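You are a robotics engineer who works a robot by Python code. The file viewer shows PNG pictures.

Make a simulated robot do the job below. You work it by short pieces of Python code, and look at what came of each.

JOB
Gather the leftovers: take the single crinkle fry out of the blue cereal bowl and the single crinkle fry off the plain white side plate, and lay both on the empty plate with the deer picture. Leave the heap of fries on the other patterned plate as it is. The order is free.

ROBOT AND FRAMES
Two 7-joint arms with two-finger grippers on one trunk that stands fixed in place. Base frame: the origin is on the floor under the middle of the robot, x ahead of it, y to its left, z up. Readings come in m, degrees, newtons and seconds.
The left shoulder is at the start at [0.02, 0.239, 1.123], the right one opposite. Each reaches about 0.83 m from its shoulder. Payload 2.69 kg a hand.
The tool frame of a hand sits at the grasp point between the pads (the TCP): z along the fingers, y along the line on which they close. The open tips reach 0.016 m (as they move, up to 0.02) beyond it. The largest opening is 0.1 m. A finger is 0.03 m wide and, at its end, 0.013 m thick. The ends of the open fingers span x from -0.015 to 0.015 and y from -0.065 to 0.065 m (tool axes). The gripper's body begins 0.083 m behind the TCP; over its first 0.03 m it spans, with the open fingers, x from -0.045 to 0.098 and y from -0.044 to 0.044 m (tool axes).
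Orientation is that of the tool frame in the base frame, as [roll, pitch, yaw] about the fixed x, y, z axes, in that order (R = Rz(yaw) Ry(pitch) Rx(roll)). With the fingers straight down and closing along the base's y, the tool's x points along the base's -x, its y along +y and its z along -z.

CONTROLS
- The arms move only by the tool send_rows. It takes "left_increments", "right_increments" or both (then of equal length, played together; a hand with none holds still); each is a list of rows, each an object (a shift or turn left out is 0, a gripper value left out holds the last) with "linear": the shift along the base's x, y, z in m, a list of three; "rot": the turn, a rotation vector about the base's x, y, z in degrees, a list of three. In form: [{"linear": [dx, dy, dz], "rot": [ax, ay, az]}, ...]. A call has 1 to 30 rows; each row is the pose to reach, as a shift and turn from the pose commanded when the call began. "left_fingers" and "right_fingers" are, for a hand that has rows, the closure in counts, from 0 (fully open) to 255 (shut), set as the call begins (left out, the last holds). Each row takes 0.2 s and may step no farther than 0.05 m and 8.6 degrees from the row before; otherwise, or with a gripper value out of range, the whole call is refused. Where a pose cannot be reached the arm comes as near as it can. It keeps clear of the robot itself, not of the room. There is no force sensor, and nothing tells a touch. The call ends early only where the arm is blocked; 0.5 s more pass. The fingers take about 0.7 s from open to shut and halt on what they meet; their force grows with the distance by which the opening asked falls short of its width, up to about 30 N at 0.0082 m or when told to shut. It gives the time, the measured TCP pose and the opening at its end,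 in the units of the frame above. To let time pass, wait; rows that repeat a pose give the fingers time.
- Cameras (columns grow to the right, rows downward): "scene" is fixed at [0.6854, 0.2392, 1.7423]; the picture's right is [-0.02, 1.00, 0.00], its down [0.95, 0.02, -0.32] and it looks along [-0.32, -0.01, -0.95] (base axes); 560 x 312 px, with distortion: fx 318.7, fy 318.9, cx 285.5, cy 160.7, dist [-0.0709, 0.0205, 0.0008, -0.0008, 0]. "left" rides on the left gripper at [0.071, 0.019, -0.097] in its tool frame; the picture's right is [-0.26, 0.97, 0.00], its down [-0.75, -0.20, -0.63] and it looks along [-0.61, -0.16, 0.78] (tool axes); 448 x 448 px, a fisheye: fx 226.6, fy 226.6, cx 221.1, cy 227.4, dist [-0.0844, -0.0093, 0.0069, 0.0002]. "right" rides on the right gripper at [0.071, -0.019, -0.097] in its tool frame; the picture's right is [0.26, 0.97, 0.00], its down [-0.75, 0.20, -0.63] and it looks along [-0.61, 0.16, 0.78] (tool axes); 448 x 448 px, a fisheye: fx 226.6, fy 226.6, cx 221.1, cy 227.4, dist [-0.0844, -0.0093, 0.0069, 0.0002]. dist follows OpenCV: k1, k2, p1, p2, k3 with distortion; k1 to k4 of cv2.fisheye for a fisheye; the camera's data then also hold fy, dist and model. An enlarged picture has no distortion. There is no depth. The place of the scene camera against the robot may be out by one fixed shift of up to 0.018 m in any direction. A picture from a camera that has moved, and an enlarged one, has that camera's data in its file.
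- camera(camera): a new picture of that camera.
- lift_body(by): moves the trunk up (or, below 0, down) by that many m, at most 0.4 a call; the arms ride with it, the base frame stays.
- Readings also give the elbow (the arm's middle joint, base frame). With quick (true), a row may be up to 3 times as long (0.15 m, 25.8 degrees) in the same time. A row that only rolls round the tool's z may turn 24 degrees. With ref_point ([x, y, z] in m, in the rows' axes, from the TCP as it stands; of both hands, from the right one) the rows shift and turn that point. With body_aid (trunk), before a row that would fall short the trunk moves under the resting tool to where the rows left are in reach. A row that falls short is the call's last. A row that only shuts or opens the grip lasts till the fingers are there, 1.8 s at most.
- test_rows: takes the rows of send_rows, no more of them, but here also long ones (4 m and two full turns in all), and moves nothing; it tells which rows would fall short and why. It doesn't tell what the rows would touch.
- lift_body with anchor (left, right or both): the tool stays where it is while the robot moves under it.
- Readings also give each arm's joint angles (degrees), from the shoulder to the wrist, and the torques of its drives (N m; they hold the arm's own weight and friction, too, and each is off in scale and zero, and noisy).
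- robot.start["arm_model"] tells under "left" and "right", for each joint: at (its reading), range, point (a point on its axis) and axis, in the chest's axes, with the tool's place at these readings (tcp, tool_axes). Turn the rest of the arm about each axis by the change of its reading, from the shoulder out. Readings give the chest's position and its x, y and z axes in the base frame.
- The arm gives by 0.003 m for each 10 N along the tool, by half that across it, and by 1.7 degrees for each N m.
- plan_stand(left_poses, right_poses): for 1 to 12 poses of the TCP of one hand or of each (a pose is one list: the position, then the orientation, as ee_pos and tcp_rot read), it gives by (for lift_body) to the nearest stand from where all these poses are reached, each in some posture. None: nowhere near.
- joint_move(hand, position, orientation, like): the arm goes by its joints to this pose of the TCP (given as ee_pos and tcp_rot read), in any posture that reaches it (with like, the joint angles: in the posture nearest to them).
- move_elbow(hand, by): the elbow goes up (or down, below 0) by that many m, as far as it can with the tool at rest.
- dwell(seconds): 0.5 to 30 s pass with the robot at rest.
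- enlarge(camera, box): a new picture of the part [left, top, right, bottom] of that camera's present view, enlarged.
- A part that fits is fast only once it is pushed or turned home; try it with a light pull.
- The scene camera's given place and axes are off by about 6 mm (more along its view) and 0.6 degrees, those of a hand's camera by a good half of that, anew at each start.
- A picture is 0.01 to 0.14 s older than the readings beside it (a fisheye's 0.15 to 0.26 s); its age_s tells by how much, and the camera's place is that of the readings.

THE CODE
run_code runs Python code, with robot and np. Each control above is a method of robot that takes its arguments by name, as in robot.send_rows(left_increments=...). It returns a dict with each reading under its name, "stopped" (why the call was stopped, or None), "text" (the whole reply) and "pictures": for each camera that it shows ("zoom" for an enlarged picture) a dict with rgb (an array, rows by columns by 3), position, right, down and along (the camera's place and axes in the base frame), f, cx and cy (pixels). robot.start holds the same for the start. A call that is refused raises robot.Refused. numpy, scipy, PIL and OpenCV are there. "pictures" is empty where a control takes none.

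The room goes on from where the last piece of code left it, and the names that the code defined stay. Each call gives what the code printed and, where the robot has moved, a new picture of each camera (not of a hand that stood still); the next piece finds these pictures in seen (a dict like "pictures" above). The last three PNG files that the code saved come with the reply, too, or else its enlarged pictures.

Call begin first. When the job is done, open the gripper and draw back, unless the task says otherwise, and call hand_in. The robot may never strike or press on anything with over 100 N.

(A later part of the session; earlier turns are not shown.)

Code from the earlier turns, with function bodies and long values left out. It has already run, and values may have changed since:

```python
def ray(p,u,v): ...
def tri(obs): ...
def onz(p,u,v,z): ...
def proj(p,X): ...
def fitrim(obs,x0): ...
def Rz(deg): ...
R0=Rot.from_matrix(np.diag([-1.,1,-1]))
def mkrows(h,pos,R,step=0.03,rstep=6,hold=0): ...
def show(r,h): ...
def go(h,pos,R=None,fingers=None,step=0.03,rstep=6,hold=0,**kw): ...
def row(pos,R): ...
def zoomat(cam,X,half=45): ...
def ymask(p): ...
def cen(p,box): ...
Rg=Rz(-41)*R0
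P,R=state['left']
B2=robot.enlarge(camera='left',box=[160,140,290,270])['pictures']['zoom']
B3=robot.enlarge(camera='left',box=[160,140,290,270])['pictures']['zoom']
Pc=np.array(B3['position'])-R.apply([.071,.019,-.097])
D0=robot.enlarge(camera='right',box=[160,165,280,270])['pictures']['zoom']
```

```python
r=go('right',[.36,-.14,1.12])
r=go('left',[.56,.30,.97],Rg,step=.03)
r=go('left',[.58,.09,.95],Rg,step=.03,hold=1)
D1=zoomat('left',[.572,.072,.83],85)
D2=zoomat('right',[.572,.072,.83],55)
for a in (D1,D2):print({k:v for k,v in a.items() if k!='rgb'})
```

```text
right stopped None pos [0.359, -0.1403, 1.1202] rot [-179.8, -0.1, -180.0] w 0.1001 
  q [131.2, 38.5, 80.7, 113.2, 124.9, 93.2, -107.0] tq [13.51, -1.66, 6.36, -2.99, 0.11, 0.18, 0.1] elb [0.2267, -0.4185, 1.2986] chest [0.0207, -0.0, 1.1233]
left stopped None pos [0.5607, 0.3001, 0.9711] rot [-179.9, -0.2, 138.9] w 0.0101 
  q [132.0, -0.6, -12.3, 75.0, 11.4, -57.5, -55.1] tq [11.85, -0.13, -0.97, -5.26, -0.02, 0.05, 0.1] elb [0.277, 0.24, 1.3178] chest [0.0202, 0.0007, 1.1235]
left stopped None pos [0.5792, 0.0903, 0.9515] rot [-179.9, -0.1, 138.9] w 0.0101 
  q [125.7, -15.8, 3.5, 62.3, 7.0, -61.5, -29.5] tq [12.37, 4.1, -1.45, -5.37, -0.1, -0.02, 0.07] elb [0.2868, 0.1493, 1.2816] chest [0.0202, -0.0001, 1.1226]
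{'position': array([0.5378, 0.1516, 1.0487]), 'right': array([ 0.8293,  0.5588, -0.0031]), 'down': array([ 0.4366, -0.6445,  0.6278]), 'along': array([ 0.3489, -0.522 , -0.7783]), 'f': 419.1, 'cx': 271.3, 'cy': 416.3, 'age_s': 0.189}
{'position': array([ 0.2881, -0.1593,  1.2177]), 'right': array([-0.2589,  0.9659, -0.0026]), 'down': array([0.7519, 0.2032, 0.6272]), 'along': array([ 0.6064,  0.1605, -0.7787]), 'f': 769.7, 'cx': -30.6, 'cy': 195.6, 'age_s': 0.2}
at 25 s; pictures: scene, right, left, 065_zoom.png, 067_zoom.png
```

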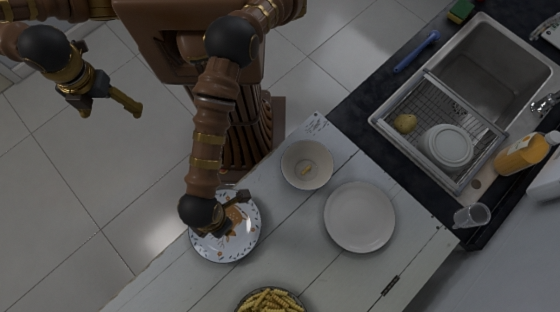

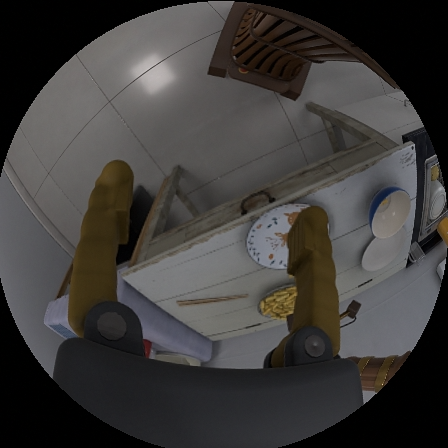

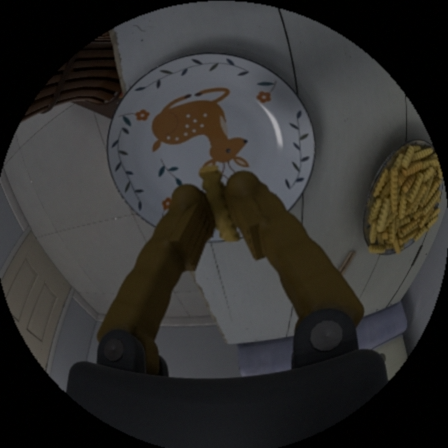

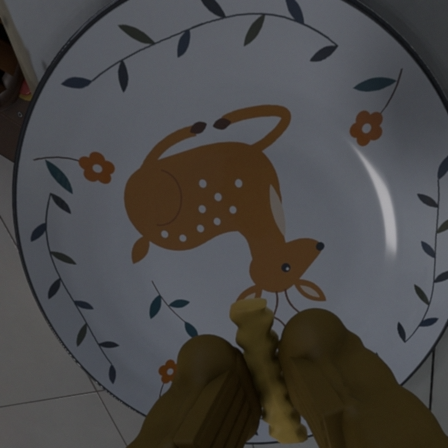

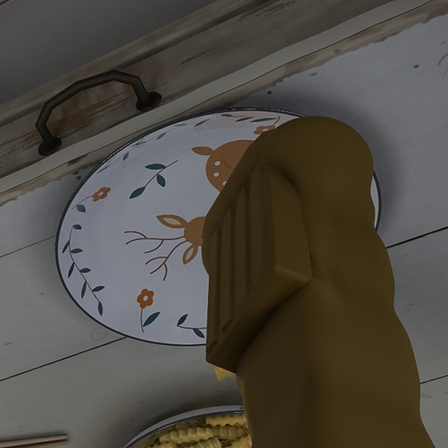

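```python
F={'eye':[(D0,232,246),(D1,286,267)],'nose':[(D0,257,261),(D1,320,246)],'fl1':[(D0,263,120),(D1,97,168)],'fl2':[(D0,340,268),(D1,367,128)],'fl3':[(D0,100,194),(D1,169,371),(D2,101,194)],'hoof':[(D0,316,184),(D1,222,124)],'tail':[(D0,192,144),(D1,134,263),(D2,191,149)],'twig':[(D0,181,158),(D1,152,281),(D2,177,160)],'ear':[(D0,218,279),(D1,326,299)]}
for k,v in F.items():print(k,tri(v))
print(fitrim([(D0,[(220,90),(52,225),(399,225),(225,367),(100,133),(345,130),(340,335),(100,325)]),(D1,[(14,195),(60,52),(410,50),(75,358),(415,372)]),(D2,[(57,250),(240,108),(150,343),(381,210)])],[.57,.07,.84,.1]))
r=go('right',[.38,-.14,1.10],Rz(32)*R0,hold=1)
```

```text
eye (array([0.5901, 0.0877, 0.8199]), [0.0021, 0.0021])
nose (array([0.5987, 0.1067, 0.8188]), [0.0019, 0.0019])
fl1 (array([0.4916, 0.0793, 0.8333]), [0.0029, 0.0029])
fl2 (array([0.5827, 0.158 , 0.8287]), [0.003, 0.003])
fl3 (array([5.639e-01, 3.000e-04, 8.334e-01]), [0.0016, 0.0014, 0.0005])
hoof (array([0.5294, 0.1237, 0.8238]), [0.0028, 0.0028])
tail (array([0.5211, 0.0454, 0.8255]), [0.0022, 0.0025, 0.0004])
twig (array([0.5327, 0.0413, 0.8238]), [0.0021, 0.0021, 0.0001])
ear (array([0.6197, 0.0857, 0.8193]), [0.0017, 0.0017])
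(array([0.5701, 0.0784, 0.8518, 0.1022]), np.float64(0.0046))
right stopped None pos [0.3782, -0.1392, 1.1015] rot [-179.9, -0.1, -148.2] w 0.1001 
  q [124.4, 37.9, 83.9, 111.3, 119.8, 94.4, -138.7] tq [13.47, -0.3, 6.67, -2.46, -0.1, 0.17, 0.02] elb [0.2461, -0.4146, 1.2734] chest [0.0203, 0.0001, 1.1226]
at 27 s; pictures: scene, right
```

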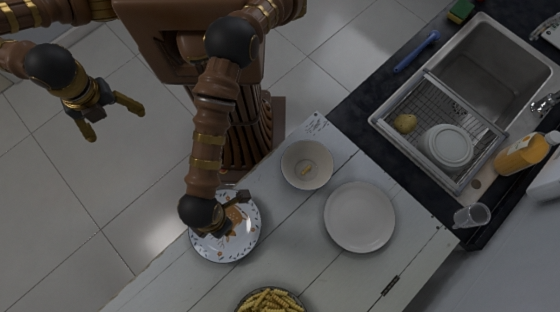

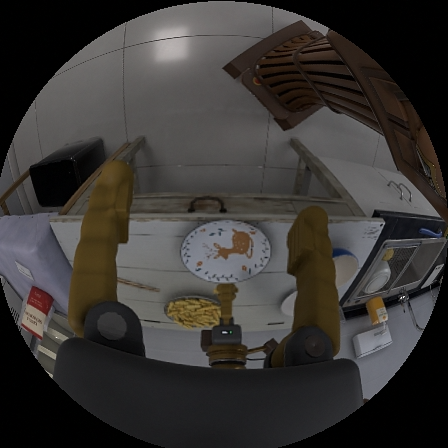

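```python
T1=np.array([.569,.081])+0.02*np.array([.656,.755]);print(T1)
r=go('left',[*T1,.885],Rg,step=.02,hold=1)
D3=robot.enlarge(camera='left',box=[110,70,290,250])['pictures']['zoom']
D4=zoomat('right',[.572,.082,.84],50)
for a in (D3,D4):print({k:v for k,v in a.items() if k!='rgb'})
```

```text
[0.58212 0.0961 ]
left stopped None pos [0.5812, 0.0948, 0.885] rot [-179.9, -0.2, 138.7] w 0.0101 
  q [118.3, -15.6, 2.5, 61.8, 6.0, -54.9, -29.6] tq [12.82, 2.56, -1.13, -4.95, -0.09, 0.24, 0.15] elb [0.3066, 0.1526, 1.2459] chest [0.0202, -0.0001, 1.1226]
{'position': array([0.5401, 0.157 , 0.9824]), 'right': array([ 0.831 ,  0.5564, -0.0026]), 'down': array([ 0.4345, -0.646 ,  0.6276]), 'along': array([ 0.3475, -0.5226, -0.7786]), 'f': 379.6, 'cx': 287.9, 'cy': 405.2, 'age_s': 0.186}
{'position': array([ 0.3277, -0.192 ,  1.1992]), 'right': array([-0.7282,  0.6854, -0.001 ]), 'down': array([0.5328, 0.5671, 0.6282]), 'along': array([ 0.4311,  0.4569, -0.7781]), 'f': 944.7, 'cx': 205.4, 'cy': 106.2, 'age_s': 0.197}
at 28 s; pictures: scene, left, 072_zoom.png, 074_zoom.png
```

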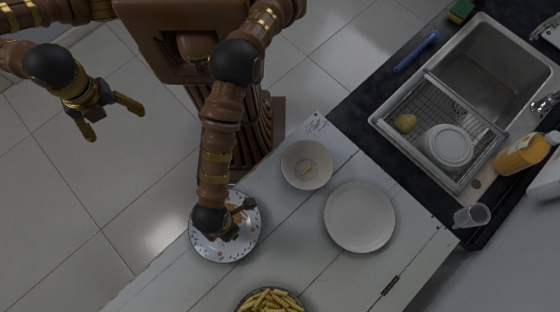

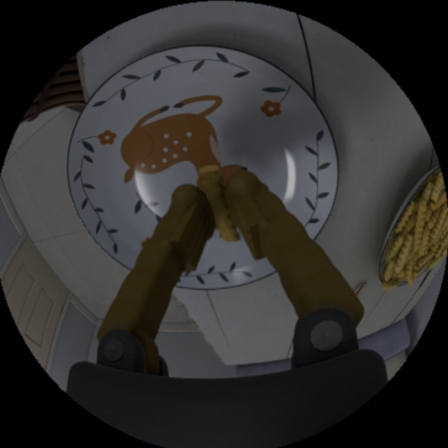

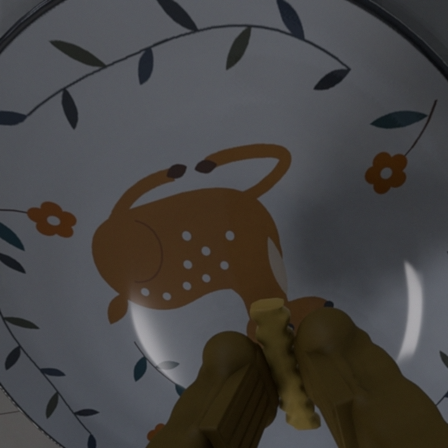

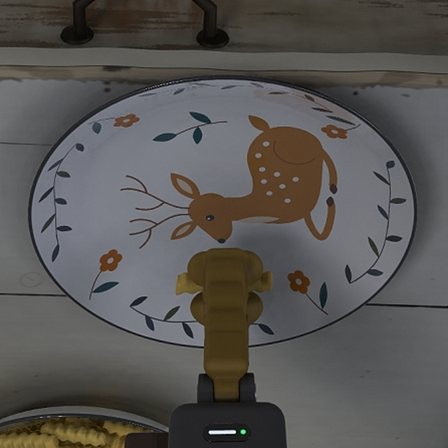

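```python
F={'spotA':[(D1,239,183),(D3,230,235)],'spotB':[(D1,203,184),(D3,187,236)],'spotC':[(D1,233,210),(D3,225,265)],'spotD':[(D1,164,234),(D3,145,292)],'hoof':[(D1,222,124),(D3,205,166)],'fl1':[(D1,97,168),(D3,53,220)],'fl2':[(D1,367,128),(D3,386,173)],'tail':[(D1,134,263),(D3,111,323)],'nose':[(D1,320,246),(D3,329,305)]}
E={'spotA':(D4,287,201),'hoof':(D4,331,201),'fl1':(D4,335,131),'fl2':(D4,298,281),'tail':(D4,249,115),'nose':(D4,222,241)}
for k,v in F.items():print(k,tri(v), tri(v+[E[k]]) if k in E else '')
print('fry ends',tri([(D3,268,309),(D4,270,281)]),tri([(D3,303,420),(D4,179,284)]))
```

```text
spotA (array([0.5447, 0.1126, 0.8347]), [0.001, 0.001]) (array([0.5462, 0.1094, 0.8244]), [0.0011, 0.0023, 0.0027])
spotB (array([0.5316, 0.1031, 0.834 ]), [0.0009, 0.0009]) 
spotC (array([0.5485, 0.1002, 0.83  ]), [0.001, 0.001]) 
spotD (array([0.526 , 0.072 , 0.8307]), [0.0008, 0.0008]) 
hoof (array([0.5282, 0.1288, 0.8447]), [0.0008, 0.0008]) (array([0.528 , 0.1251, 0.8259]), [0.0011, 0.0022, 0.0025])
fl1 (array([0.4913, 0.0847, 0.8411]), [0.0007, 0.0007]) (array([0.4906, 0.081 , 0.8342]), [0.0011, 0.0023, 0.0031])
fl2 (array([0.5837, 0.1603, 0.813 ]), [0.001, 0.001]) (array([0.5809, 0.1593, 0.8301]), [0.0012, 0.0019, 0.0023])
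tail (array([0.519 , 0.0508, 0.8317]), [0.001, 0.001]) (array([0.5195, 0.0472, 0.8267]), [0.0009, 0.0023, 0.0025])
nose (array([0.5952, 0.1086, 0.8239]), [0.001, 0.001]) (array([0.5959, 0.1082, 0.8235]), [0.0009, 0.0015, 0.0014])
fry ends (array([0.5644, 0.1101, 0.8707]), [0.0013, 0.0013]) (array([0.6004, 0.0785, 0.8709]), [0.0014, 0.0014])
at 28 s; pictures: none, as the robot has not moved
```

```python
r=go('left',[*T1,.853],Rg,step=.012,hold=1)
for z in (.849,.846):
    r=go('left',[*T1,z],Rg,step=.005,hold=1)
D5=robot.enlarge(camera='left',box=[160,140,290,270])['pictures']['zoom']
D6=zoomat('right',[*T1,.83],20)
print(np.array(D5['position'])-R.apply([.071,.019,-.097]))
```

```text
left stopped None pos [0.5809, 0.0967, 0.8515] rot [-179.9, -0.2, 138.7] w 0.0101 
  q [114.5, -15.6, 2.0, 61.0, 5.6, -52.0, -29.5] tq [12.9, 2.18, -1.11, -4.83, -0.08, 0.22, 0.13] elb [0.3159, 0.1507, 1.2244] chest [0.0202, -0.0, 1.1226]
left stopped None pos [0.5804, 0.0969, 0.8508] rot [-179.9, -0.2, 138.7] w 0.0101 
  q [114.3, -15.7, 2.0, 60.9, 5.6, -51.9, -29.4] tq [12.88, 2.18, -0.91, -5.24, -0.07, 0.25, 0.12] elb [0.3155, 0.1506, 1.2232] chest [0.0202, -0.0, 1.1226]
left stopped None pos [0.583, 0.0968, 0.8472] rot [-179.9, -0.1, 138.7] w 0.0101 
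  q [113.8, -15.6, 1.9, 60.7, 5.5, -51.6, -29.4] tq [12.84, 2.87, -0.91, -4.85, -0.1, 0.22, 0.09] elb [0.3166, 0.1511, 1.2197] chest [0.0203, -0.0, 1.1226]
[0.58171926 0.09728033 0.8492    ]
at 31 s; pictures: scene, left, 079_zoom.png, 081_zoom.png
```

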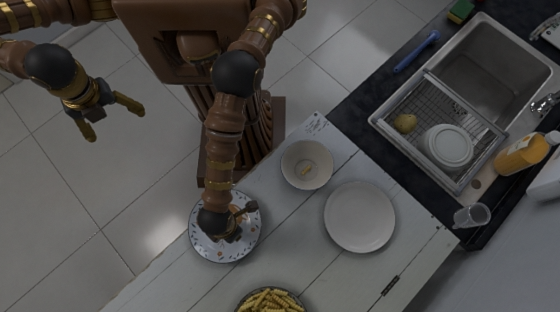

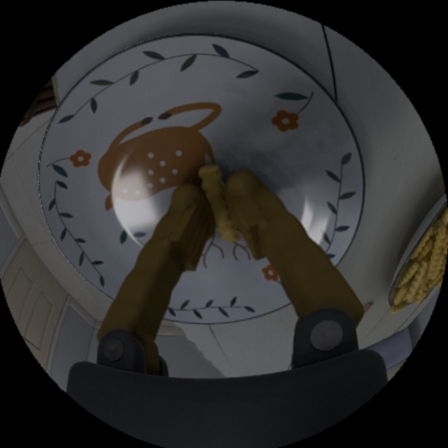

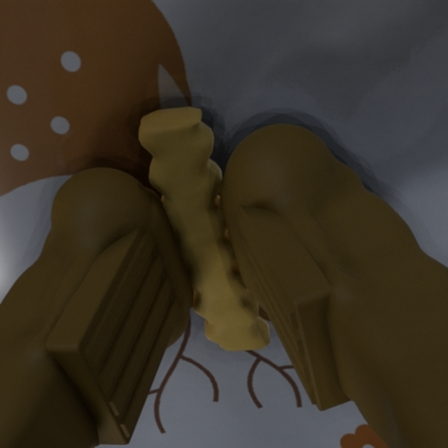

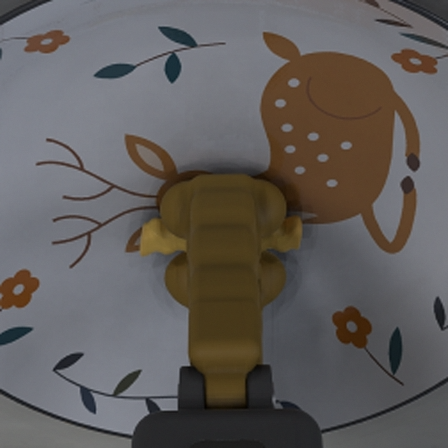

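```python
r=go('left',[*T1,.8432],Rg,step=.005,hold=1)
r=go('left',[*T1,.8432],Rg,fingers=200,hold=3)
D5=robot.enlarge(camera='left',box=[160,140,290,270])['pictures']['zoom']
r=go('left',[*T1,.87],Rg,step=.008)
r=go('left',[*T1,.96],Rg,step=.03,hold=1)
D6=zoomat('right',[.572,.082,.84],50)
```

```text
left stopped None pos [0.5804, 0.0977, 0.8459] rot [-179.9, -0.1, 138.7] w 0.0101 
  q [113.5, -15.6, 1.9, 60.5, 5.5, -51.5, -29.4] tq [12.59, 2.41, -1.01, -4.73, -0.12, 0.28, 0.09] elb [0.3173, 0.1495, 1.2185] chest [0.0201, -0.0001, 1.1226]
left stopped None pos [0.5819, 0.0963, 0.8467] rot [-179.9, -0.2, 138.7] w 0.0209 
  q [113.6, -15.6, 1.9, 60.4, 5.4, -51.7, -29.4] tq [12.02, 2.93, -1.44, -4.46, -0.27, 0.38, 0.13] elb [0.3184, 0.1545, 1.2219] chest [0.0198, -0.0002, 1.1226]
left stopped None pos [0.5819, 0.0966, 0.8703] rot [-179.9, -0.3, 138.9] w 0.0211 
  q [116.5, -15.5, 2.4, 61.3, 5.6, -53.8, -29.4] tq [13.35, 2.32, -0.72, -4.85, -0.04, -0.02, 0.16] elb [0.3137, 0.153, 1.2354] chest [0.0202, -0.0001, 1.1226]
left stopped None pos [0.5805, 0.0953, 0.96] rot [-179.9, -0.2, 138.9] w 0.0211 
  q [126.2, -14.9, 4.1, 61.9, 5.9, -62.5, -29.3] tq [12.33, 3.6, -0.91, -5.59, -0.11, 0.0, 0.13] elb [0.2905, 0.1534, 1.2834] chest [0.0204, -0.0, 1.1226]
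at 35 s; pictures: scene, left, 085_zoom.png, 089_zoom.png
```

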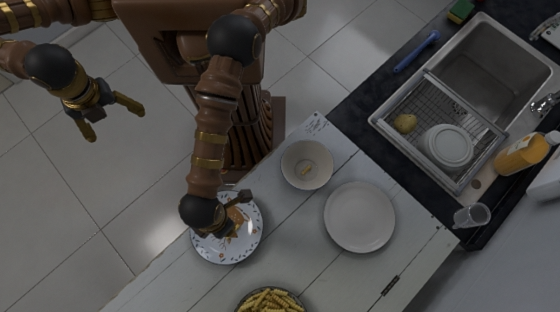

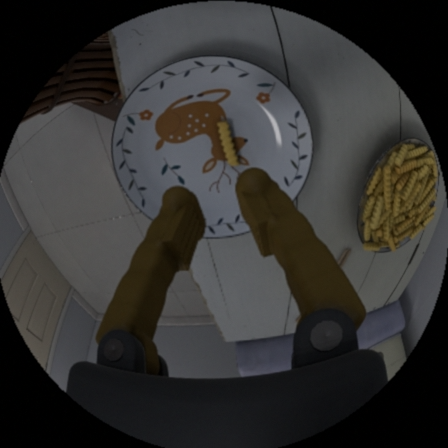

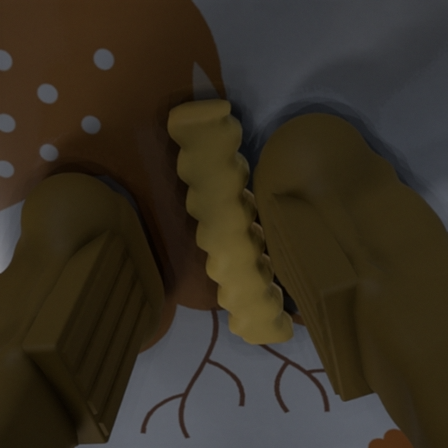

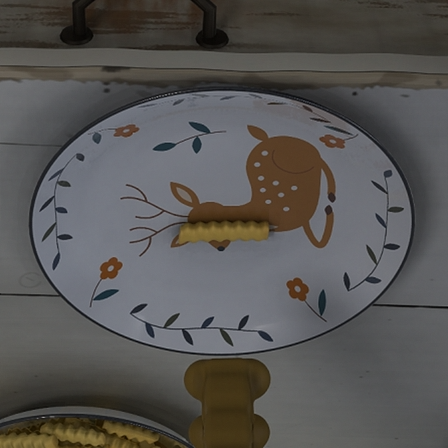

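```python
r=go('left',[.47,.25,1.0],Rg,step=.04,fingers=190)
r=go('left',[.435,.315,.96],Rg,step=.03,hold=1)
Fb=[.404,.303,.829]
C1=zoomat('left',Fb,40)
r=go('left',[.385,.275,.96],Rg,step=.03,hold=1)
C2=zoomat('left',Fb,40)
r=go('left',[.404,.303,.925],Rg,step=.03,hold=1)
C3=zoomat('left',Fb,40)
```

```text
left stopped None pos [0.4669, 0.2505, 1.0022] rot [-179.8, 0.1, 138.9] w 0.0252 
  q [150.7, 0.9, -1.3, 102.1, 0.1, -47.8, -42.7] tq [8.98, -0.07, -0.52, -5.05, -0.1, -0.01, 0.14] elb [0.2018, 0.2432, 1.3881] chest [0.02, 0.0002, 1.1226]
left stopped None pos [0.4349, 0.3149, 0.963] rot [-179.7, 0.1, 138.9] w 0.0252 
  q [150.1, 8.0, -7.6, 109.5, -4.4, -39.0, -48.3] tq [8.61, -1.96, -0.41, -4.05, -0.1, 0.17, 0.16] elb [0.2053, 0.2855, 1.384] chest [0.0201, -0.0003, 1.1226]
left stopped None pos [0.3849, 0.2748, 0.9627] rot [-179.7, -0.1, 139.0] w 0.0252 
  q [156.3, 3.8, -4.6, 122.6, -2.6, -32.7, -44.6] tq [7.84, -0.18, -0.31, -4.06, -0.1, 0.0, 0.09] elb [0.174, 0.2612, 1.4069] chest [0.0203, 0.0001, 1.1226]
left stopped None pos [0.4054, 0.3033, 0.9245] rot [-179.6, 0.0, 138.9] w 0.0252 
  q [148.4, 7.5, -7.1, 117.5, -4.6, -29.5, -47.1] tq [8.42, -1.37, -0.59, -3.31, -0.11, 0.23, 0.1] elb [0.2143, 0.2825, 1.3793] chest [0.02, -0.0001, 1.1226]
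at 40 s; pictures: scene, left, 094_zoom.png, 097_zoom.png, 100_zoom.png
```

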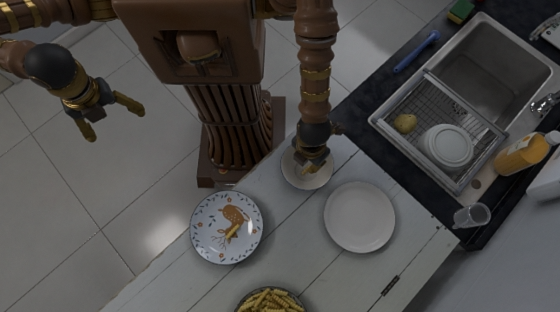

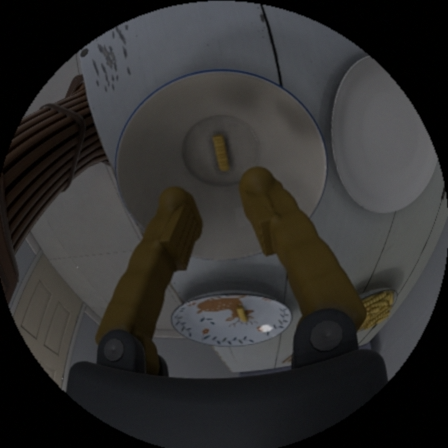

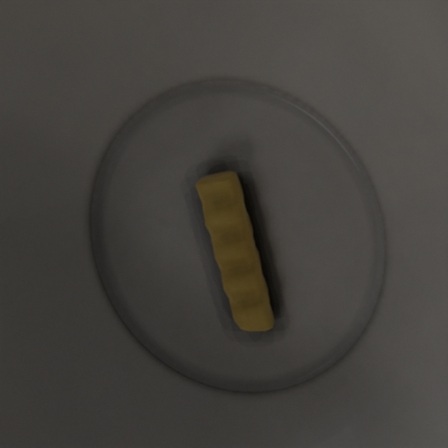

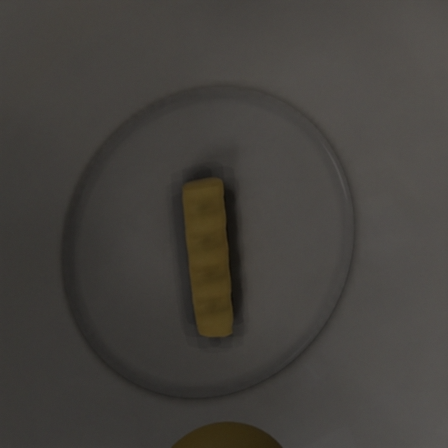

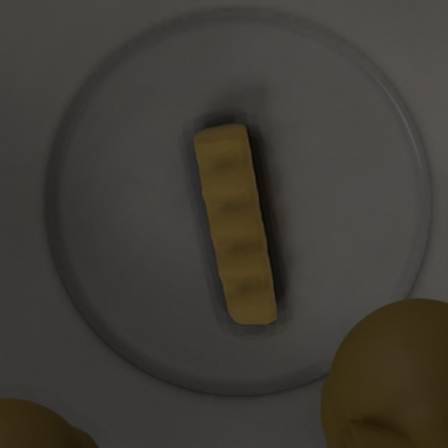

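```python
a=tri([(C1,217,181),(C2,203,186),(C3,220,137)]);b=tri([(C1,256,329),(C2,216,335),(C3,254,322)]);print(a,b)
d=a[0]-b[0];print(np.degrees(np.arctan2(d[1],d[0])),np.linalg.norm(d),(a[0]+b[0])/2)
cs=[cen(c,(150,100,300,345)) for c in (C1,C2,C3)];print(cs,tri([(c,*q) for c,q in zip((C1,C2,C3),cs)]))
print('ring',fitrim([(C1,[(222,77),(90,215),(386,250),(252,392)]),(C2,[(222,85),(62,260),(354,220),(195,398)]),(C3,[(238,8),(44,198),(432,200),(238,396)])],[.405,.303,.825,.03]))
print('width',np.linalg.norm(onz(C3,207,220,.834)-onz(C3,260,212,.834)))
for c in (C1,C2,C3): print(np.array(c['position'])-R.apply([.071,.019,-.097]))
```

```text
(array([0.3906, 0.3179, 0.8366]), [0.0014, 0.0011, 0.0022]) (array([0.4138, 0.2942, 0.8368]), [0.0014, 0.0013, 0.0022])
134.3891939340979 0.03316579563345345 [0.4022  0.30605 0.8367 ]
[(np.float64(235.12899126290705), np.float64(250.80508339952343)), (np.float64(208.0746747761446), np.float64(256.2074674776145)), (np.float64(235.85858585858585), np.float64(223.23232323232324))] (array([0.401 , 0.3071, 0.8358]), [0.0015, 0.0012, 0.0023])
ring (array([0.402 , 0.306 , 0.831 , 0.0347]), np.float64(0.0018))
width 0.009408684868114804
[0.43571926 0.31378033 0.963     ]
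[0.38561926 0.27478033 0.9632    ]
[0.40601926 0.30418033 0.9245    ]
at 40 s; pictures: none, as the robot has not moved
```

```python
Rb=Rz(-45.3)*R0
r=go('left',[.4035,.3045,.875],Rb,step=.015,hold=2)
C4=robot.enlarge(camera='left',box=[160,120,290,250])['pictures']['zoom']
Pc=np.array(C4['position'])-Rb.apply([.071,.019,-.097]);print('tcp by cam',Pc)
print(cen(C4,(150,60,290,330)))
```

```text
left stopped None pos [0.4046, 0.3027, 0.8761] rot [-179.7, 0.0, 134.9] w 0.0252 
  q [140.9, 8.9, -6.2, 117.3, -6.8, -22.2, -49.2] tq [8.94, -1.62, -0.28, -2.86, -0.04, 0.23, 0.16] elb [0.2442, 0.2909, 1.3506] chest [0.0201, -0.0, 1.1226]
tcp by cam [0.40373583 0.30316874 0.877     ]
(np.float64(220.05071504237287), np.float64(232.53893008474577))
at 41 s; pictures: scene, left, 103_zoom.png
```

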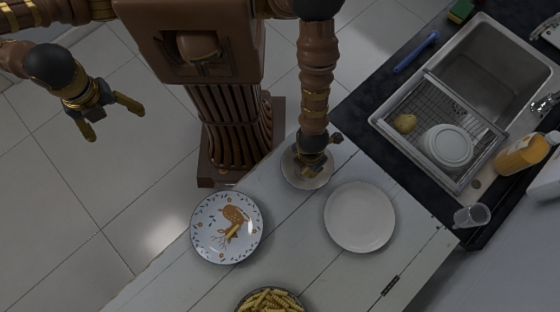

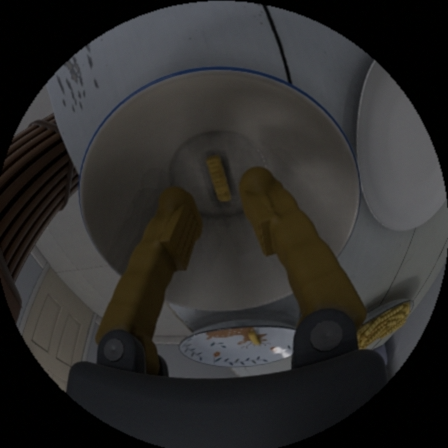

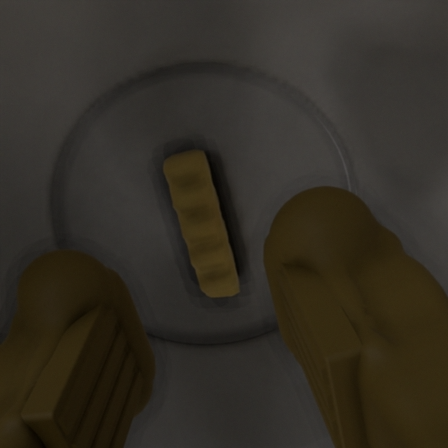

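```python
a=tri([(C1,217,181),(C2,203,186),(C3,220,137),(C4,185,162)]);b=tri([(C1,256,329),(C2,216,335),(C3,254,322),(C4,222,295)]);print(a,b)
print(tri([(C1,217,181),(C2,203,186),(C4,185,162)]),tri([(C1,256,329),(C2,216,335),(C4,222,295)]))
print(tri([(C1,217,181),(C2,203,186)]),tri([(C1,256,329),(C2,216,335)]))
print('ring',fitrim([(C1,[(222,77),(90,215),(386,250),(252,392)]),(C2,[(222,85),(62,260),(354,220),(195,398)]),(C4,[(205,61),(50,205),(355,180),(205,345)])],[.405,.303,.825,.03]))
for z in (.830,.833,.836):
    a=onz(C4,185,162,z);b=onz(C4,222,295,z);print(z,a,b,Rb.inv().apply((a+b)/2-Pc).round(4),np.degrees(np.arctan2(*(a-b)[[1,0]])))
```

```text
(array([0.3902, 0.3179, 0.838 ]), [0.0009, 0.0011, 0.0025, 0.001]) (array([0.4131, 0.2945, 0.8387]), [0.0008, 0.0013, 0.0026, 0.0012])
(array([0.3899, 0.3171, 0.8382]), [0.0001, 0.0007, 0.0006]) (array([0.4128, 0.2937, 0.8391]), [0.0003, 0.0008, 0.0006])
(array([0.3901, 0.3173, 0.8399]), [0.0003, 0.0003]) (array([0.4128, 0.2942, 0.8409]), [0.0005, 0.0005])
ring (array([0.401 , 0.3056, 0.8343, 0.0343]), np.float64(0.0007))
0.83 [0.39072405 0.31431346 0.83      ] [0.41521947 0.28887856 0.83      ] [-0.0006 -0.0016  0.047 ] 133.92207338211696
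0.833 [0.39023604 0.31541109 0.833     ] [0.41422115 0.29050609 0.833     ] [ 0.0009 -0.0012  0.044 ] 133.92207338211693
0.836 [0.38974804 0.31650873 0.836     ] [0.41322283 0.29213362 0.836     ] [ 0.0024 -0.0008  0.041 ] 133.92207338211693
at 41 s; pictures: none, as the robot has not moved
```

```python
G=[.402,.306]
r=go('left',[*G,.860],Rb,step=.008,hold=1)
for z in (.855,.852):
    r=go('left',[*G,z],Rb,step=.005,hold=1)
C5=robot.enlarge(camera='left',box=[160,140,290,270])['pictures']['zoom']
Pc=np.array(C5['position'])-Rb.apply([.071,.019,-.097]);print('tcp by cam',Pc)
```

```text
left stopped None pos [0.4018, 0.3034, 0.8613] rot [-179.7, 0.1, 134.4] w 0.0252 
  q [138.5, 9.3, -6.1, 117.3, -7.3, -19.8, -49.4] tq [9.11, -1.26, -0.17, -2.43, -0.08, 0.26, 0.13] elb [0.2521, 0.2946, 1.3434] chest [0.0201, -0.0, 1.1226]
left stopped None pos [0.4018, 0.3046, 0.8559] rot [-179.7, 0.1, 134.4] w 0.0252 
  q [137.7, 9.5, -6.2, 117.1, -7.4, -19.2, -49.5] tq [9.88, -1.22, -0.07, -2.46, -0.07, 0.19, 0.13] elb [0.2553, 0.2937, 1.3414] chest [0.0201, -0.0, 1.1226]
left stopped None pos [0.4023, 0.3048, 0.852] rot [-179.7, 0.1, 134.4] w 0.0252 
  q [137.1, 9.5, -6.1, 116.9, -7.4, -18.8, -49.5] tq [9.84, -1.01, 0.03, -2.58, -0.05, 0.22, 0.13] elb [0.2583, 0.2928, 1.3361] chest [0.02, -0.0, 1.1226]
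tcp by cam [0.40203583 0.30586874 0.8541    ]
at 44 s; pictures: scene, left, 108_zoom.png
```

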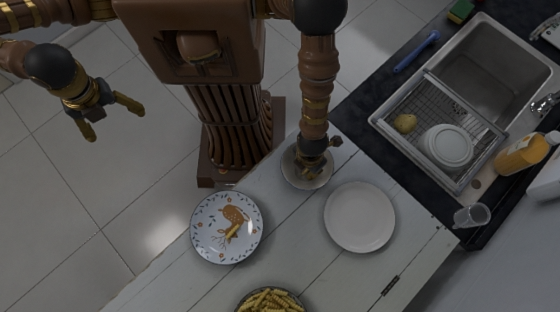

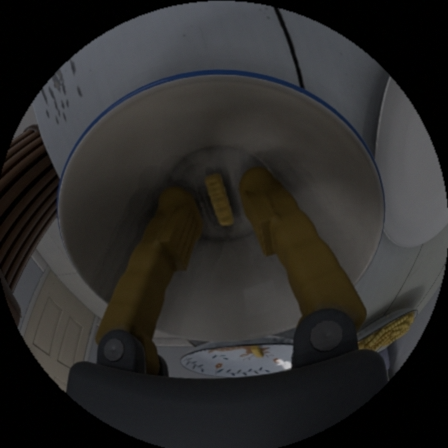

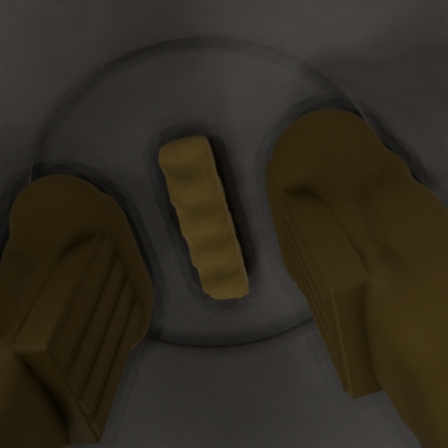

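```python
print(tri([(C1,217,181),(C2,203,186),(C4,185,162),(C5,183,150)]),tri([(C1,256,329),(C2,216,335),(C4,222,295),(C5,229,296)]))
r=go('left',[*G,.852],Rb,fingers=206,hold=2)
r=go('left',[*G,.849],Rb,step=.005,hold=1)
C6=robot.enlarge(camera='left',box=[160,140,290,270])['pictures']['zoom']
Pc=np.array(C6['position'])-Rb.apply([.071,.019,-.097]);print('tcp by cam',Pc)
```

```text
(array([0.3899, 0.3168, 0.8367]), [0.0001, 0.001, 0.0003, 0.0006]) (array([0.4129, 0.2935, 0.8382]), [0.0003, 0.001, 0.0005, 0.0003])
left stopped None pos [0.4014, 0.3046, 0.8539] rot [-179.6, 0.0, 134.4] w 0.0192 
  q [137.2, 9.5, -6.1, 117.0, -7.4, -18.8, -49.5] tq [9.45, -0.68, -0.21, -2.78, -0.04, 0.09, 0.13] elb [0.2578, 0.2969, 1.336] chest [0.0201, -0.0, 1.1226]
left stopped None pos [0.4011, 0.3061, 0.8505] rot [-179.6, 0.0, 134.4] w 0.0192 
  q [136.7, 9.6, -6.1, 116.9, -7.4, -18.5, -49.5] tq [9.11, -0.81, -0.32, -2.58, -0.11, 0.24, 0.11] elb [0.259, 0.2971, 1.3324] chest [0.0202, -0.0, 1.1226]
tcp by cam [0.40163583 0.30666874 0.8495    ]
at 46 s; pictures: scene, left, 112_zoom.png
```

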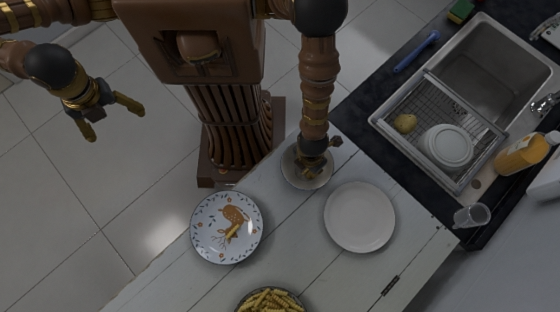

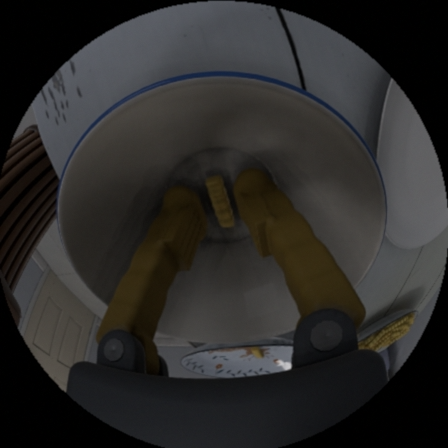

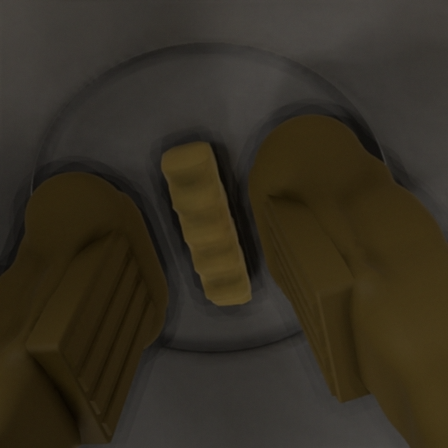

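```python
r=go('left',[*G,.8483],Rb,hold=0)
r=go('left',[*G,.8483],Rb,fingers=241,hold=3)
C7=robot.enlarge(camera='left',box=[160,140,290,270])['pictures']['zoom']
r=go('left',[*G,.875],Rb,step=.008)
r=go('left',[*G,.95],Rb,step=.02,hold=1)
C8=robot.enlarge(camera='left',box=[160,140,290,270])['pictures']['zoom']
```

```text
left stopped None pos [0.4016, 0.3051, 0.8478] rot [-179.6, 0.0, 134.4] w 0.0192 
  q [136.3, 9.6, -6.0, 116.8, -7.4, -18.3, -49.5] tq [9.2, -0.98, 0.03, -3.03, -0.09, 0.23, 0.1] elb [0.2591, 0.298, 1.3316] chest [0.0201, -0.0, 1.1226]
left stopped None pos [0.4008, 0.3048, 0.8512] rot [180.0, 0.2, 134.4] w 0.0065 
  q [136.8, 9.6, -6.1, 117.3, -7.5, -17.7, -49.5] tq [8.45, -1.14, -0.44, -2.33, -0.06, 0.11, 0.14] elb [0.2579, 0.2988, 1.3317] chest [0.0198, -0.0002, 1.1226]
left stopped None pos [0.4016, 0.3072, 0.8781] rot [-179.9, 0.2, 134.4] w 0.0065 
  q [141.4, 9.5, -6.5, 118.2, -7.6, -21.5, -49.5] tq [9.02, -1.89, -0.11, -3.31, 0.0, 0.0, 0.17] elb [0.2408, 0.2953, 1.3548] chest [0.0201, -0.0, 1.1226]
left stopped None pos [0.4007, 0.307, 0.9508] rot [-179.9, 0.2, 134.4] w 0.0065 
  q [152.9, 7.5, -7.9, 118.3, -4.6, -32.8, -52.2] tq [8.31, -1.77, -0.18, -4.1, -0.08, -0.04, 0.1] elb [0.1925, 0.2852, 1.3905] chest [0.0202, -0.0, 1.1221]
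at 50 s; pictures: scene, left, 116_zoom.png, 119_zoom.png
```

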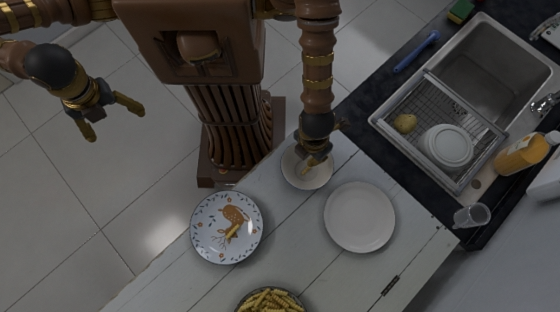

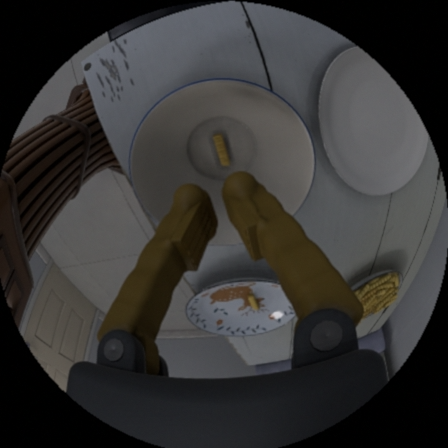

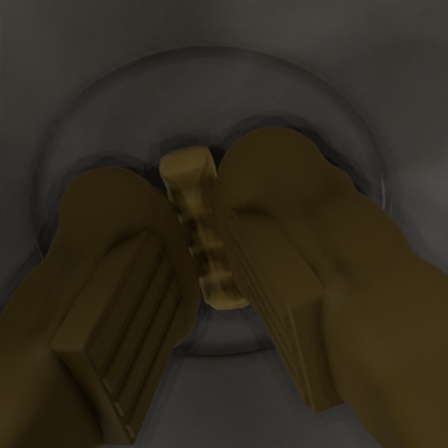

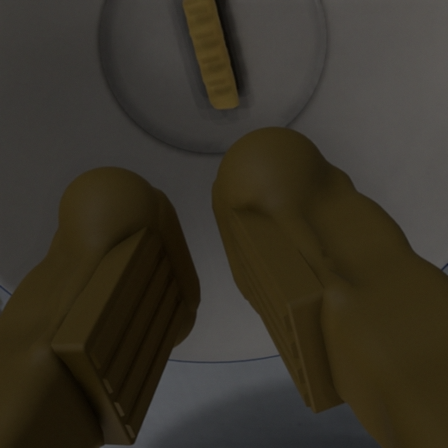

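```python
r=go('left',[*G,.875],Rb,step=.02,fingers=204)
r=go('left',[*G,.853],Rb,step=.008,hold=1)
C9=robot.enlarge(camera='left',box=[160,140,290,270])['pictures']['zoom']
def tq(h='left',n=4):
    return np.mean([robot.camera(camera=h)[h+'_joint torques'] for i in range(n)],0).round(2)
for z in (.850,.848,.847,.846):
    r=go('left',[*G,z],Rb,step=.005,hold=1)
C10=robot.enlarge(camera='left',box=[160,140,290,270])['pictures']['zoom']
```

```text
left stopped None pos [0.4, 0.3083, 0.8768] rot [-179.9, 0.2, 134.6] w 0.0207 
  q [141.4, 8.9, -7.1, 118.2, -5.3, -21.6, -51.8] tq [8.73, -0.91, -0.16, -3.08, -0.12, 0.21, 0.09] elb [0.2392, 0.2936, 1.3513] chest [0.0201, -0.0, 1.1221]
left stopped None pos [0.4005, 0.3063, 0.8543] rot [-179.9, 0.3, 134.6] w 0.0207 
  q [137.5, 9.1, -6.6, 117.4, -5.3, -18.4, -51.5] tq [9.21, -0.83, 0.02, -2.97, -0.08, 0.12, 0.12] elb [0.2574, 0.2909, 1.3368] chest [0.02, -0.0, 1.1221]
left stopped None pos [0.4011, 0.3068, 0.8518] rot [-179.9, 0.3, 134.6] w 0.0207 
  q [137.0, 9.1, -6.5, 117.3, -5.4, -18.0, -51.5] tq [9.22, -0.89, 0.03, -2.8, -0.03, 0.02, 0.18] elb [0.261, 0.2939, 1.334] chest [0.0202, -0.0, 1.1221]
left stopped None pos [0.4022, 0.3055, 0.8485] rot [-179.9, 0.3, 134.6] w 0.0207 
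  q [136.6, 9.1, -6.5, 117.2, -5.3, -17.7, -51.4] tq [9.12, -1.21, -0.16, -2.51, -0.05, 0.25, 0.1] elb [0.2606, 0.2939, 1.3331] chest [0.0201, -0.0, 1.1221]
left stopped None pos [0.4012, 0.3044, 0.848] rot [-179.9, 0.2, 134.6] w 0.0207 
  q [136.4, 9.1, -6.4, 117.1, -5.3, -17.7, -51.4] tq [9.22, -1.4, -0.05, -2.92, -0.07, 0.13, 0.13] elb [0.2599, 0.2945, 1.3335] chest [0.0201, -0.0, 1.1221]
left stopped None pos [0.4007, 0.3066, 0.8482] rot [180.0, 0.3, 134.6] w 0.0199 
  q [136.3, 9.2, -6.5, 117.2, -5.4, -17.4, -51.4] tq [8.72, -0.62, -0.87, -2.37, -0.15, 0.02, 0.08] elb [0.2599, 0.2945, 1.3335] chest [0.0201, -0.0002, 1.1221]
at 56 s; pictures: scene, left, 123_zoom.png, 128_zoom.png
```

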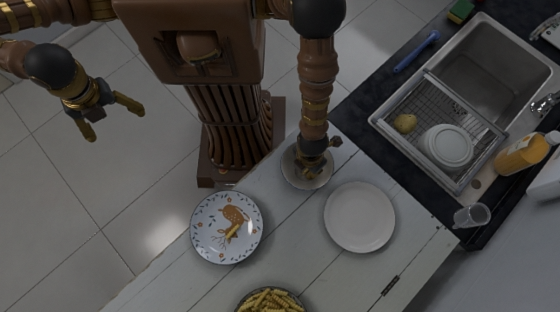

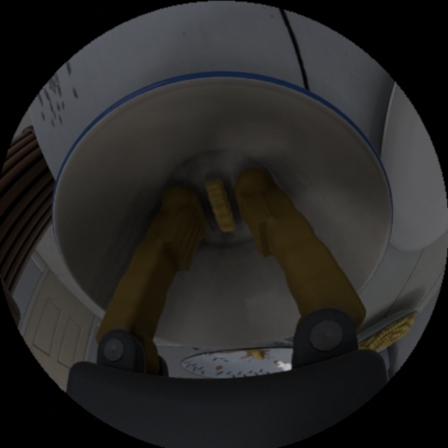

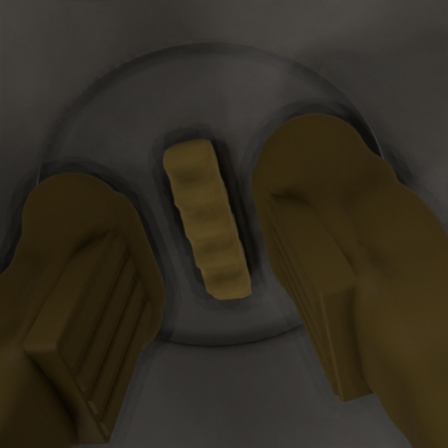

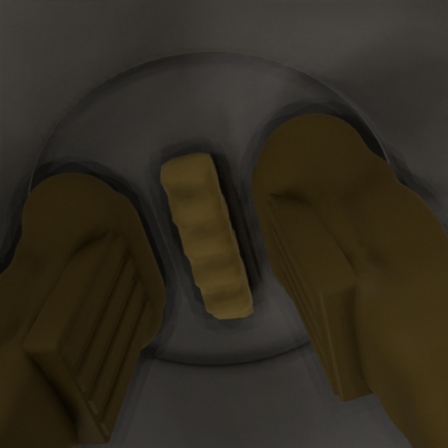

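```python
r=go('left',[*G,.846],Rb,fingers=219,hold=2)
r=go('left',[*G,.845],Rb,hold=1)
C11=robot.enlarge(camera='left',box=[160,140,290,270])['pictures']['zoom']
r=go('left',[*G,.845],Rb,fingers=246,hold=3)
C12=robot.enlarge(camera='left',box=[160,140,290,270])['pictures']['zoom']
```

```text
left stopped None pos [0.4006, 0.3067, 0.8478] rot [-179.9, 0.2, 134.6] w 0.0142 
  q [136.2, 9.2, -6.4, 117.1, -5.4, -17.5, -51.4] tq [9.36, -0.69, -0.22, -2.85, -0.05, 0.11, 0.12] elb [0.2615, 0.2951, 1.3306] chest [0.0201, -0.0, 1.1221]
left stopped None pos [0.4007, 0.3067, 0.8478] rot [-179.9, 0.3, 134.6] w 0.0142 
  q [136.2, 9.2, -6.4, 117.1, -5.4, -17.5, -51.4] tq [9.4, -0.95, -0.27, -2.71, -0.06, 0.12, 0.12] elb [0.2615, 0.2951, 1.3306] chest [0.0201, -0.0, 1.1221]
left stopped None pos [0.3995, 0.3059, 0.8464] rot [-179.8, 0.2, 134.6] w 0.0093 
  q [136.2, 9.2, -6.4, 117.2, -5.4, -17.5, -51.4] tq [9.54, -1.25, -0.09, -2.67, -0.02, 0.07, 0.12] elb [0.2572, 0.2923, 1.3317] chest [0.0201, -0.0, 1.1221]
at 58 s; pictures: scene, left, 132_zoom.png, 134_zoom.png
```

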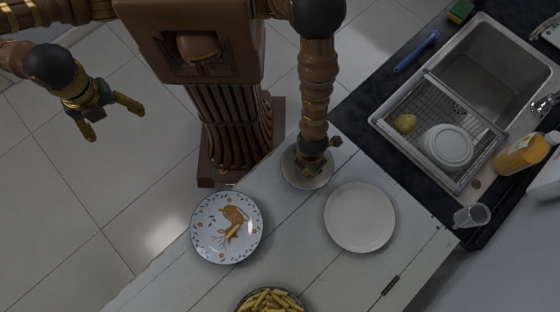

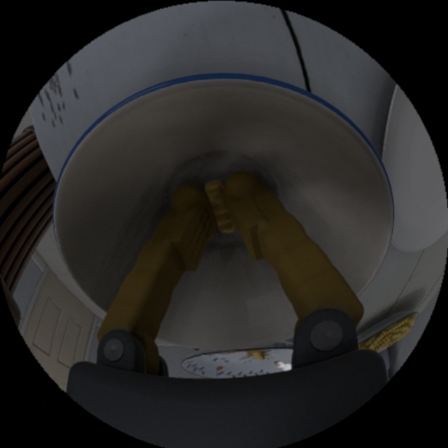

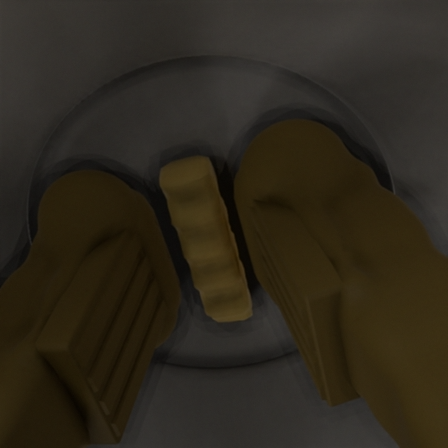

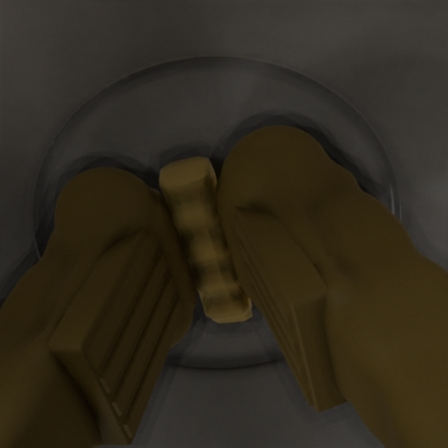

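```python
r=go('left',[*G,.87],Rb,step=.006)
r=go('left',[*G,.95],Rb,step=.02,hold=1)
C13=robot.enlarge(camera='left',box=[160,140,290,270])['pictures']['zoom']
D7=zoomat('right',[.572,.082,.84],50)
```

```text
left stopped None pos [0.4012, 0.3065, 0.8714] rot [-179.8, 0.2, 134.6] w 0.0093 
  q [140.3, 9.0, -6.8, 117.8, -5.5, -21.0, -51.4] tq [9.33, -0.74, -0.44, -3.04, -0.12, 0.02, 0.09] elb [0.2445, 0.2946, 1.348] chest [0.0201, -0.0, 1.1221]
left stopped None pos [0.4029, 0.3061, 0.9487] rot [-179.9, 0.2, 134.6] w 0.0093 
  q [152.5, 8.0, -7.5, 118.0, -5.7, -32.9, -51.1] tq [8.66, -1.9, -0.04, -4.18, -0.06, 0.01, 0.12] elb [0.1943, 0.2872, 1.3922] chest [0.02, -0.0, 1.1221]
at 61 s; pictures: scene, left, 138_zoom.png, 140_zoom.png
```

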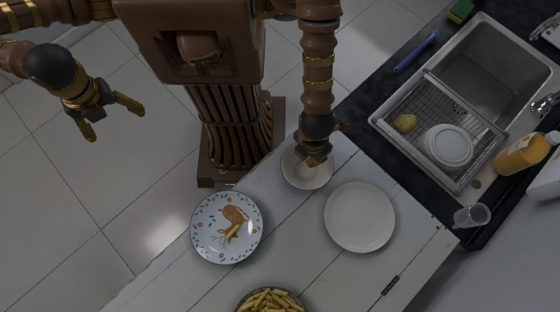

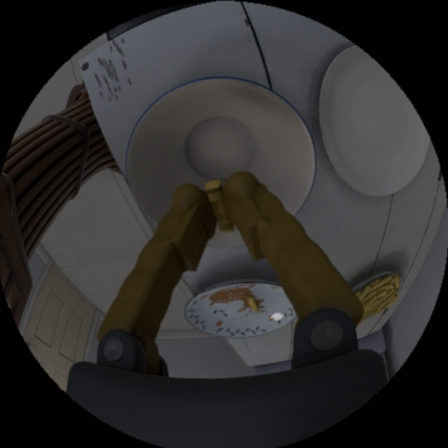

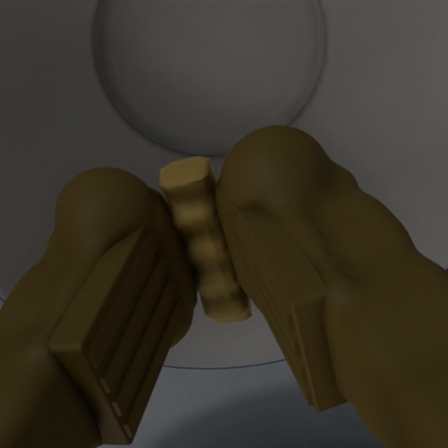

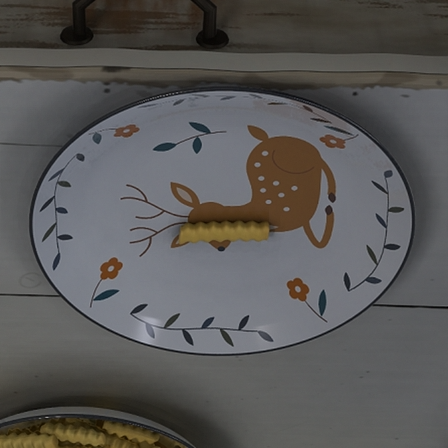

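```python
T2=np.array([.561,.071])
r=go('left',[.50,.21,.96],Rg,step=.03)
r=go('left',[*T2,.93],Rg,step=.03)
r=go('left',[*T2,.875],Rg,step=.015,hold=1)
D8=robot.enlarge(camera='left',box=[140,100,320,280])['pictures']['zoom']
D9=zoomat('right',[.572,.082,.84],50)
pl=robot.camera(camera='left')['pictures']['left']
print(np.array(D8['position'])-Rg.apply([.071,.019,-.097]))
print('fry1',onz(D7,180,233,.829),onz(D7,268,231,.829))
```

```text
left stopped None pos [0.4995, 0.2102, 0.9641] rot [-179.7, 0.3, 138.9] w 0.0088 
  q [141.9, -2.8, 2.0, 94.8, 1.6, -46.3, -38.8] tq [10.99, 1.86, -0.26, -4.44, 0.02, 0.22, 0.09] elb [0.2456, 0.2223, 1.3584] chest [0.02, 0.0002, 1.1221]
left stopped None pos [0.5598, 0.0692, 0.9317] rot [-179.7, 0.0, 139.0] w 0.0088 
  q [126.3, -14.6, 10.7, 67.9, -0.3, -56.2, -22.9] tq [12.37, 3.82, -0.09, -4.74, -0.09, 0.21, 0.11] elb [0.2857, 0.1502, 1.2833] chest [0.02, -0.0, 1.123]
left stopped None pos [0.5597, 0.0717, 0.8748] rot [-179.7, 0.1, 138.9] w 0.0088 
  q [120.0, -14.9, 9.4, 67.7, -1.1, -50.3, -22.8] tq [13.11, 3.25, -0.31, -4.49, -0.05, 0.19, 0.1] elb [0.305, 0.15, 1.2522] chest [0.0202, -0.0001, 1.123]
[0.55831926 0.07258033 0.8759    ]
fry1 [0.60601087 0.0825623  0.829     ] [0.56873522 0.11534338 0.829     ]
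at 66 s; pictures: scene, left, 145_zoom.png, 147_zoom.png
```

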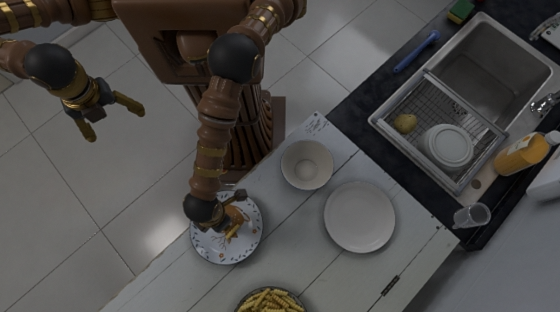

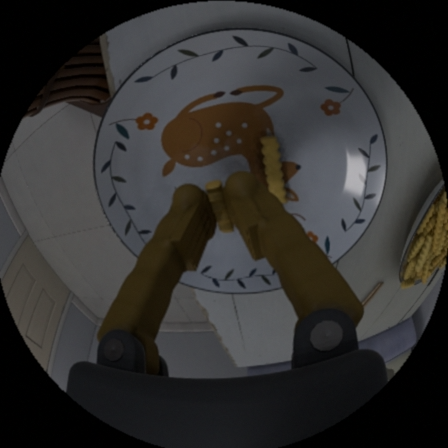

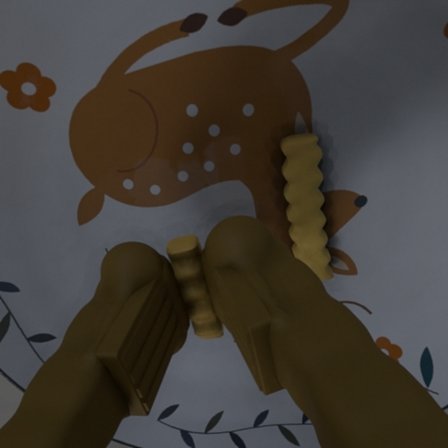

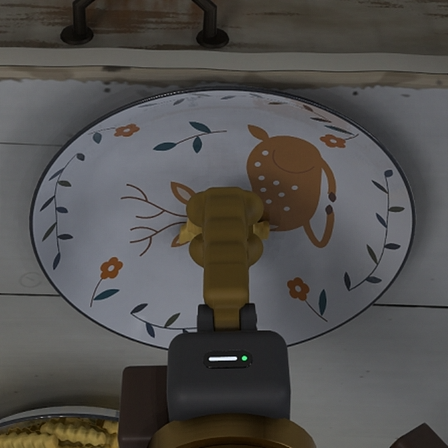

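```python
T2=np.array([.563,.072])
r=go('left',[*T2,.855],Rg,step=.008,hold=1)
for z in (.851,.848):
    r=go('left',[*T2,z],Rg,step=.005,hold=1)
D8=robot.enlarge(camera='left',box=[150,130,310,290])['pictures']['zoom']
D9=zoomat('right',[*T2,.83],25)
```

```text
left stopped None pos [0.5614, 0.0725, 0.8557] rot [-179.7, 0.1, 138.9] w 0.0088 
  q [117.3, -15.1, 8.9, 66.3, -1.4, -49.0, -22.7] tq [12.23, 2.73, -0.33, -4.6, -0.04, 0.21, 0.15] elb [0.3101, 0.1511, 1.239] chest [0.0202, -0.0001, 1.123]
left stopped None pos [0.5633, 0.0717, 0.8527] rot [-179.7, 0.1, 138.9] w 0.0088 
  q [116.7, -15.2, 8.8, 65.9, -1.5, -48.9, -22.7] tq [12.6, 2.72, -0.58, -5.12, -0.08, 0.21, 0.13] elb [0.3118, 0.1501, 1.2372] chest [0.0203, -0.0, 1.123]
left stopped None pos [0.5615, 0.0704, 0.8495] rot [-179.7, 0.1, 138.9] w 0.0088 
  q [116.4, -15.3, 8.7, 65.8, -1.5, -48.6, -22.6] tq [12.31, 2.54, -0.5, -4.99, -0.06, 0.24, 0.14] elb [0.31, 0.1462, 1.237] chest [0.0203, -0.0, 1.123]
at 68 s; pictures: scene, left, 153_zoom.png, 155_zoom.png
```

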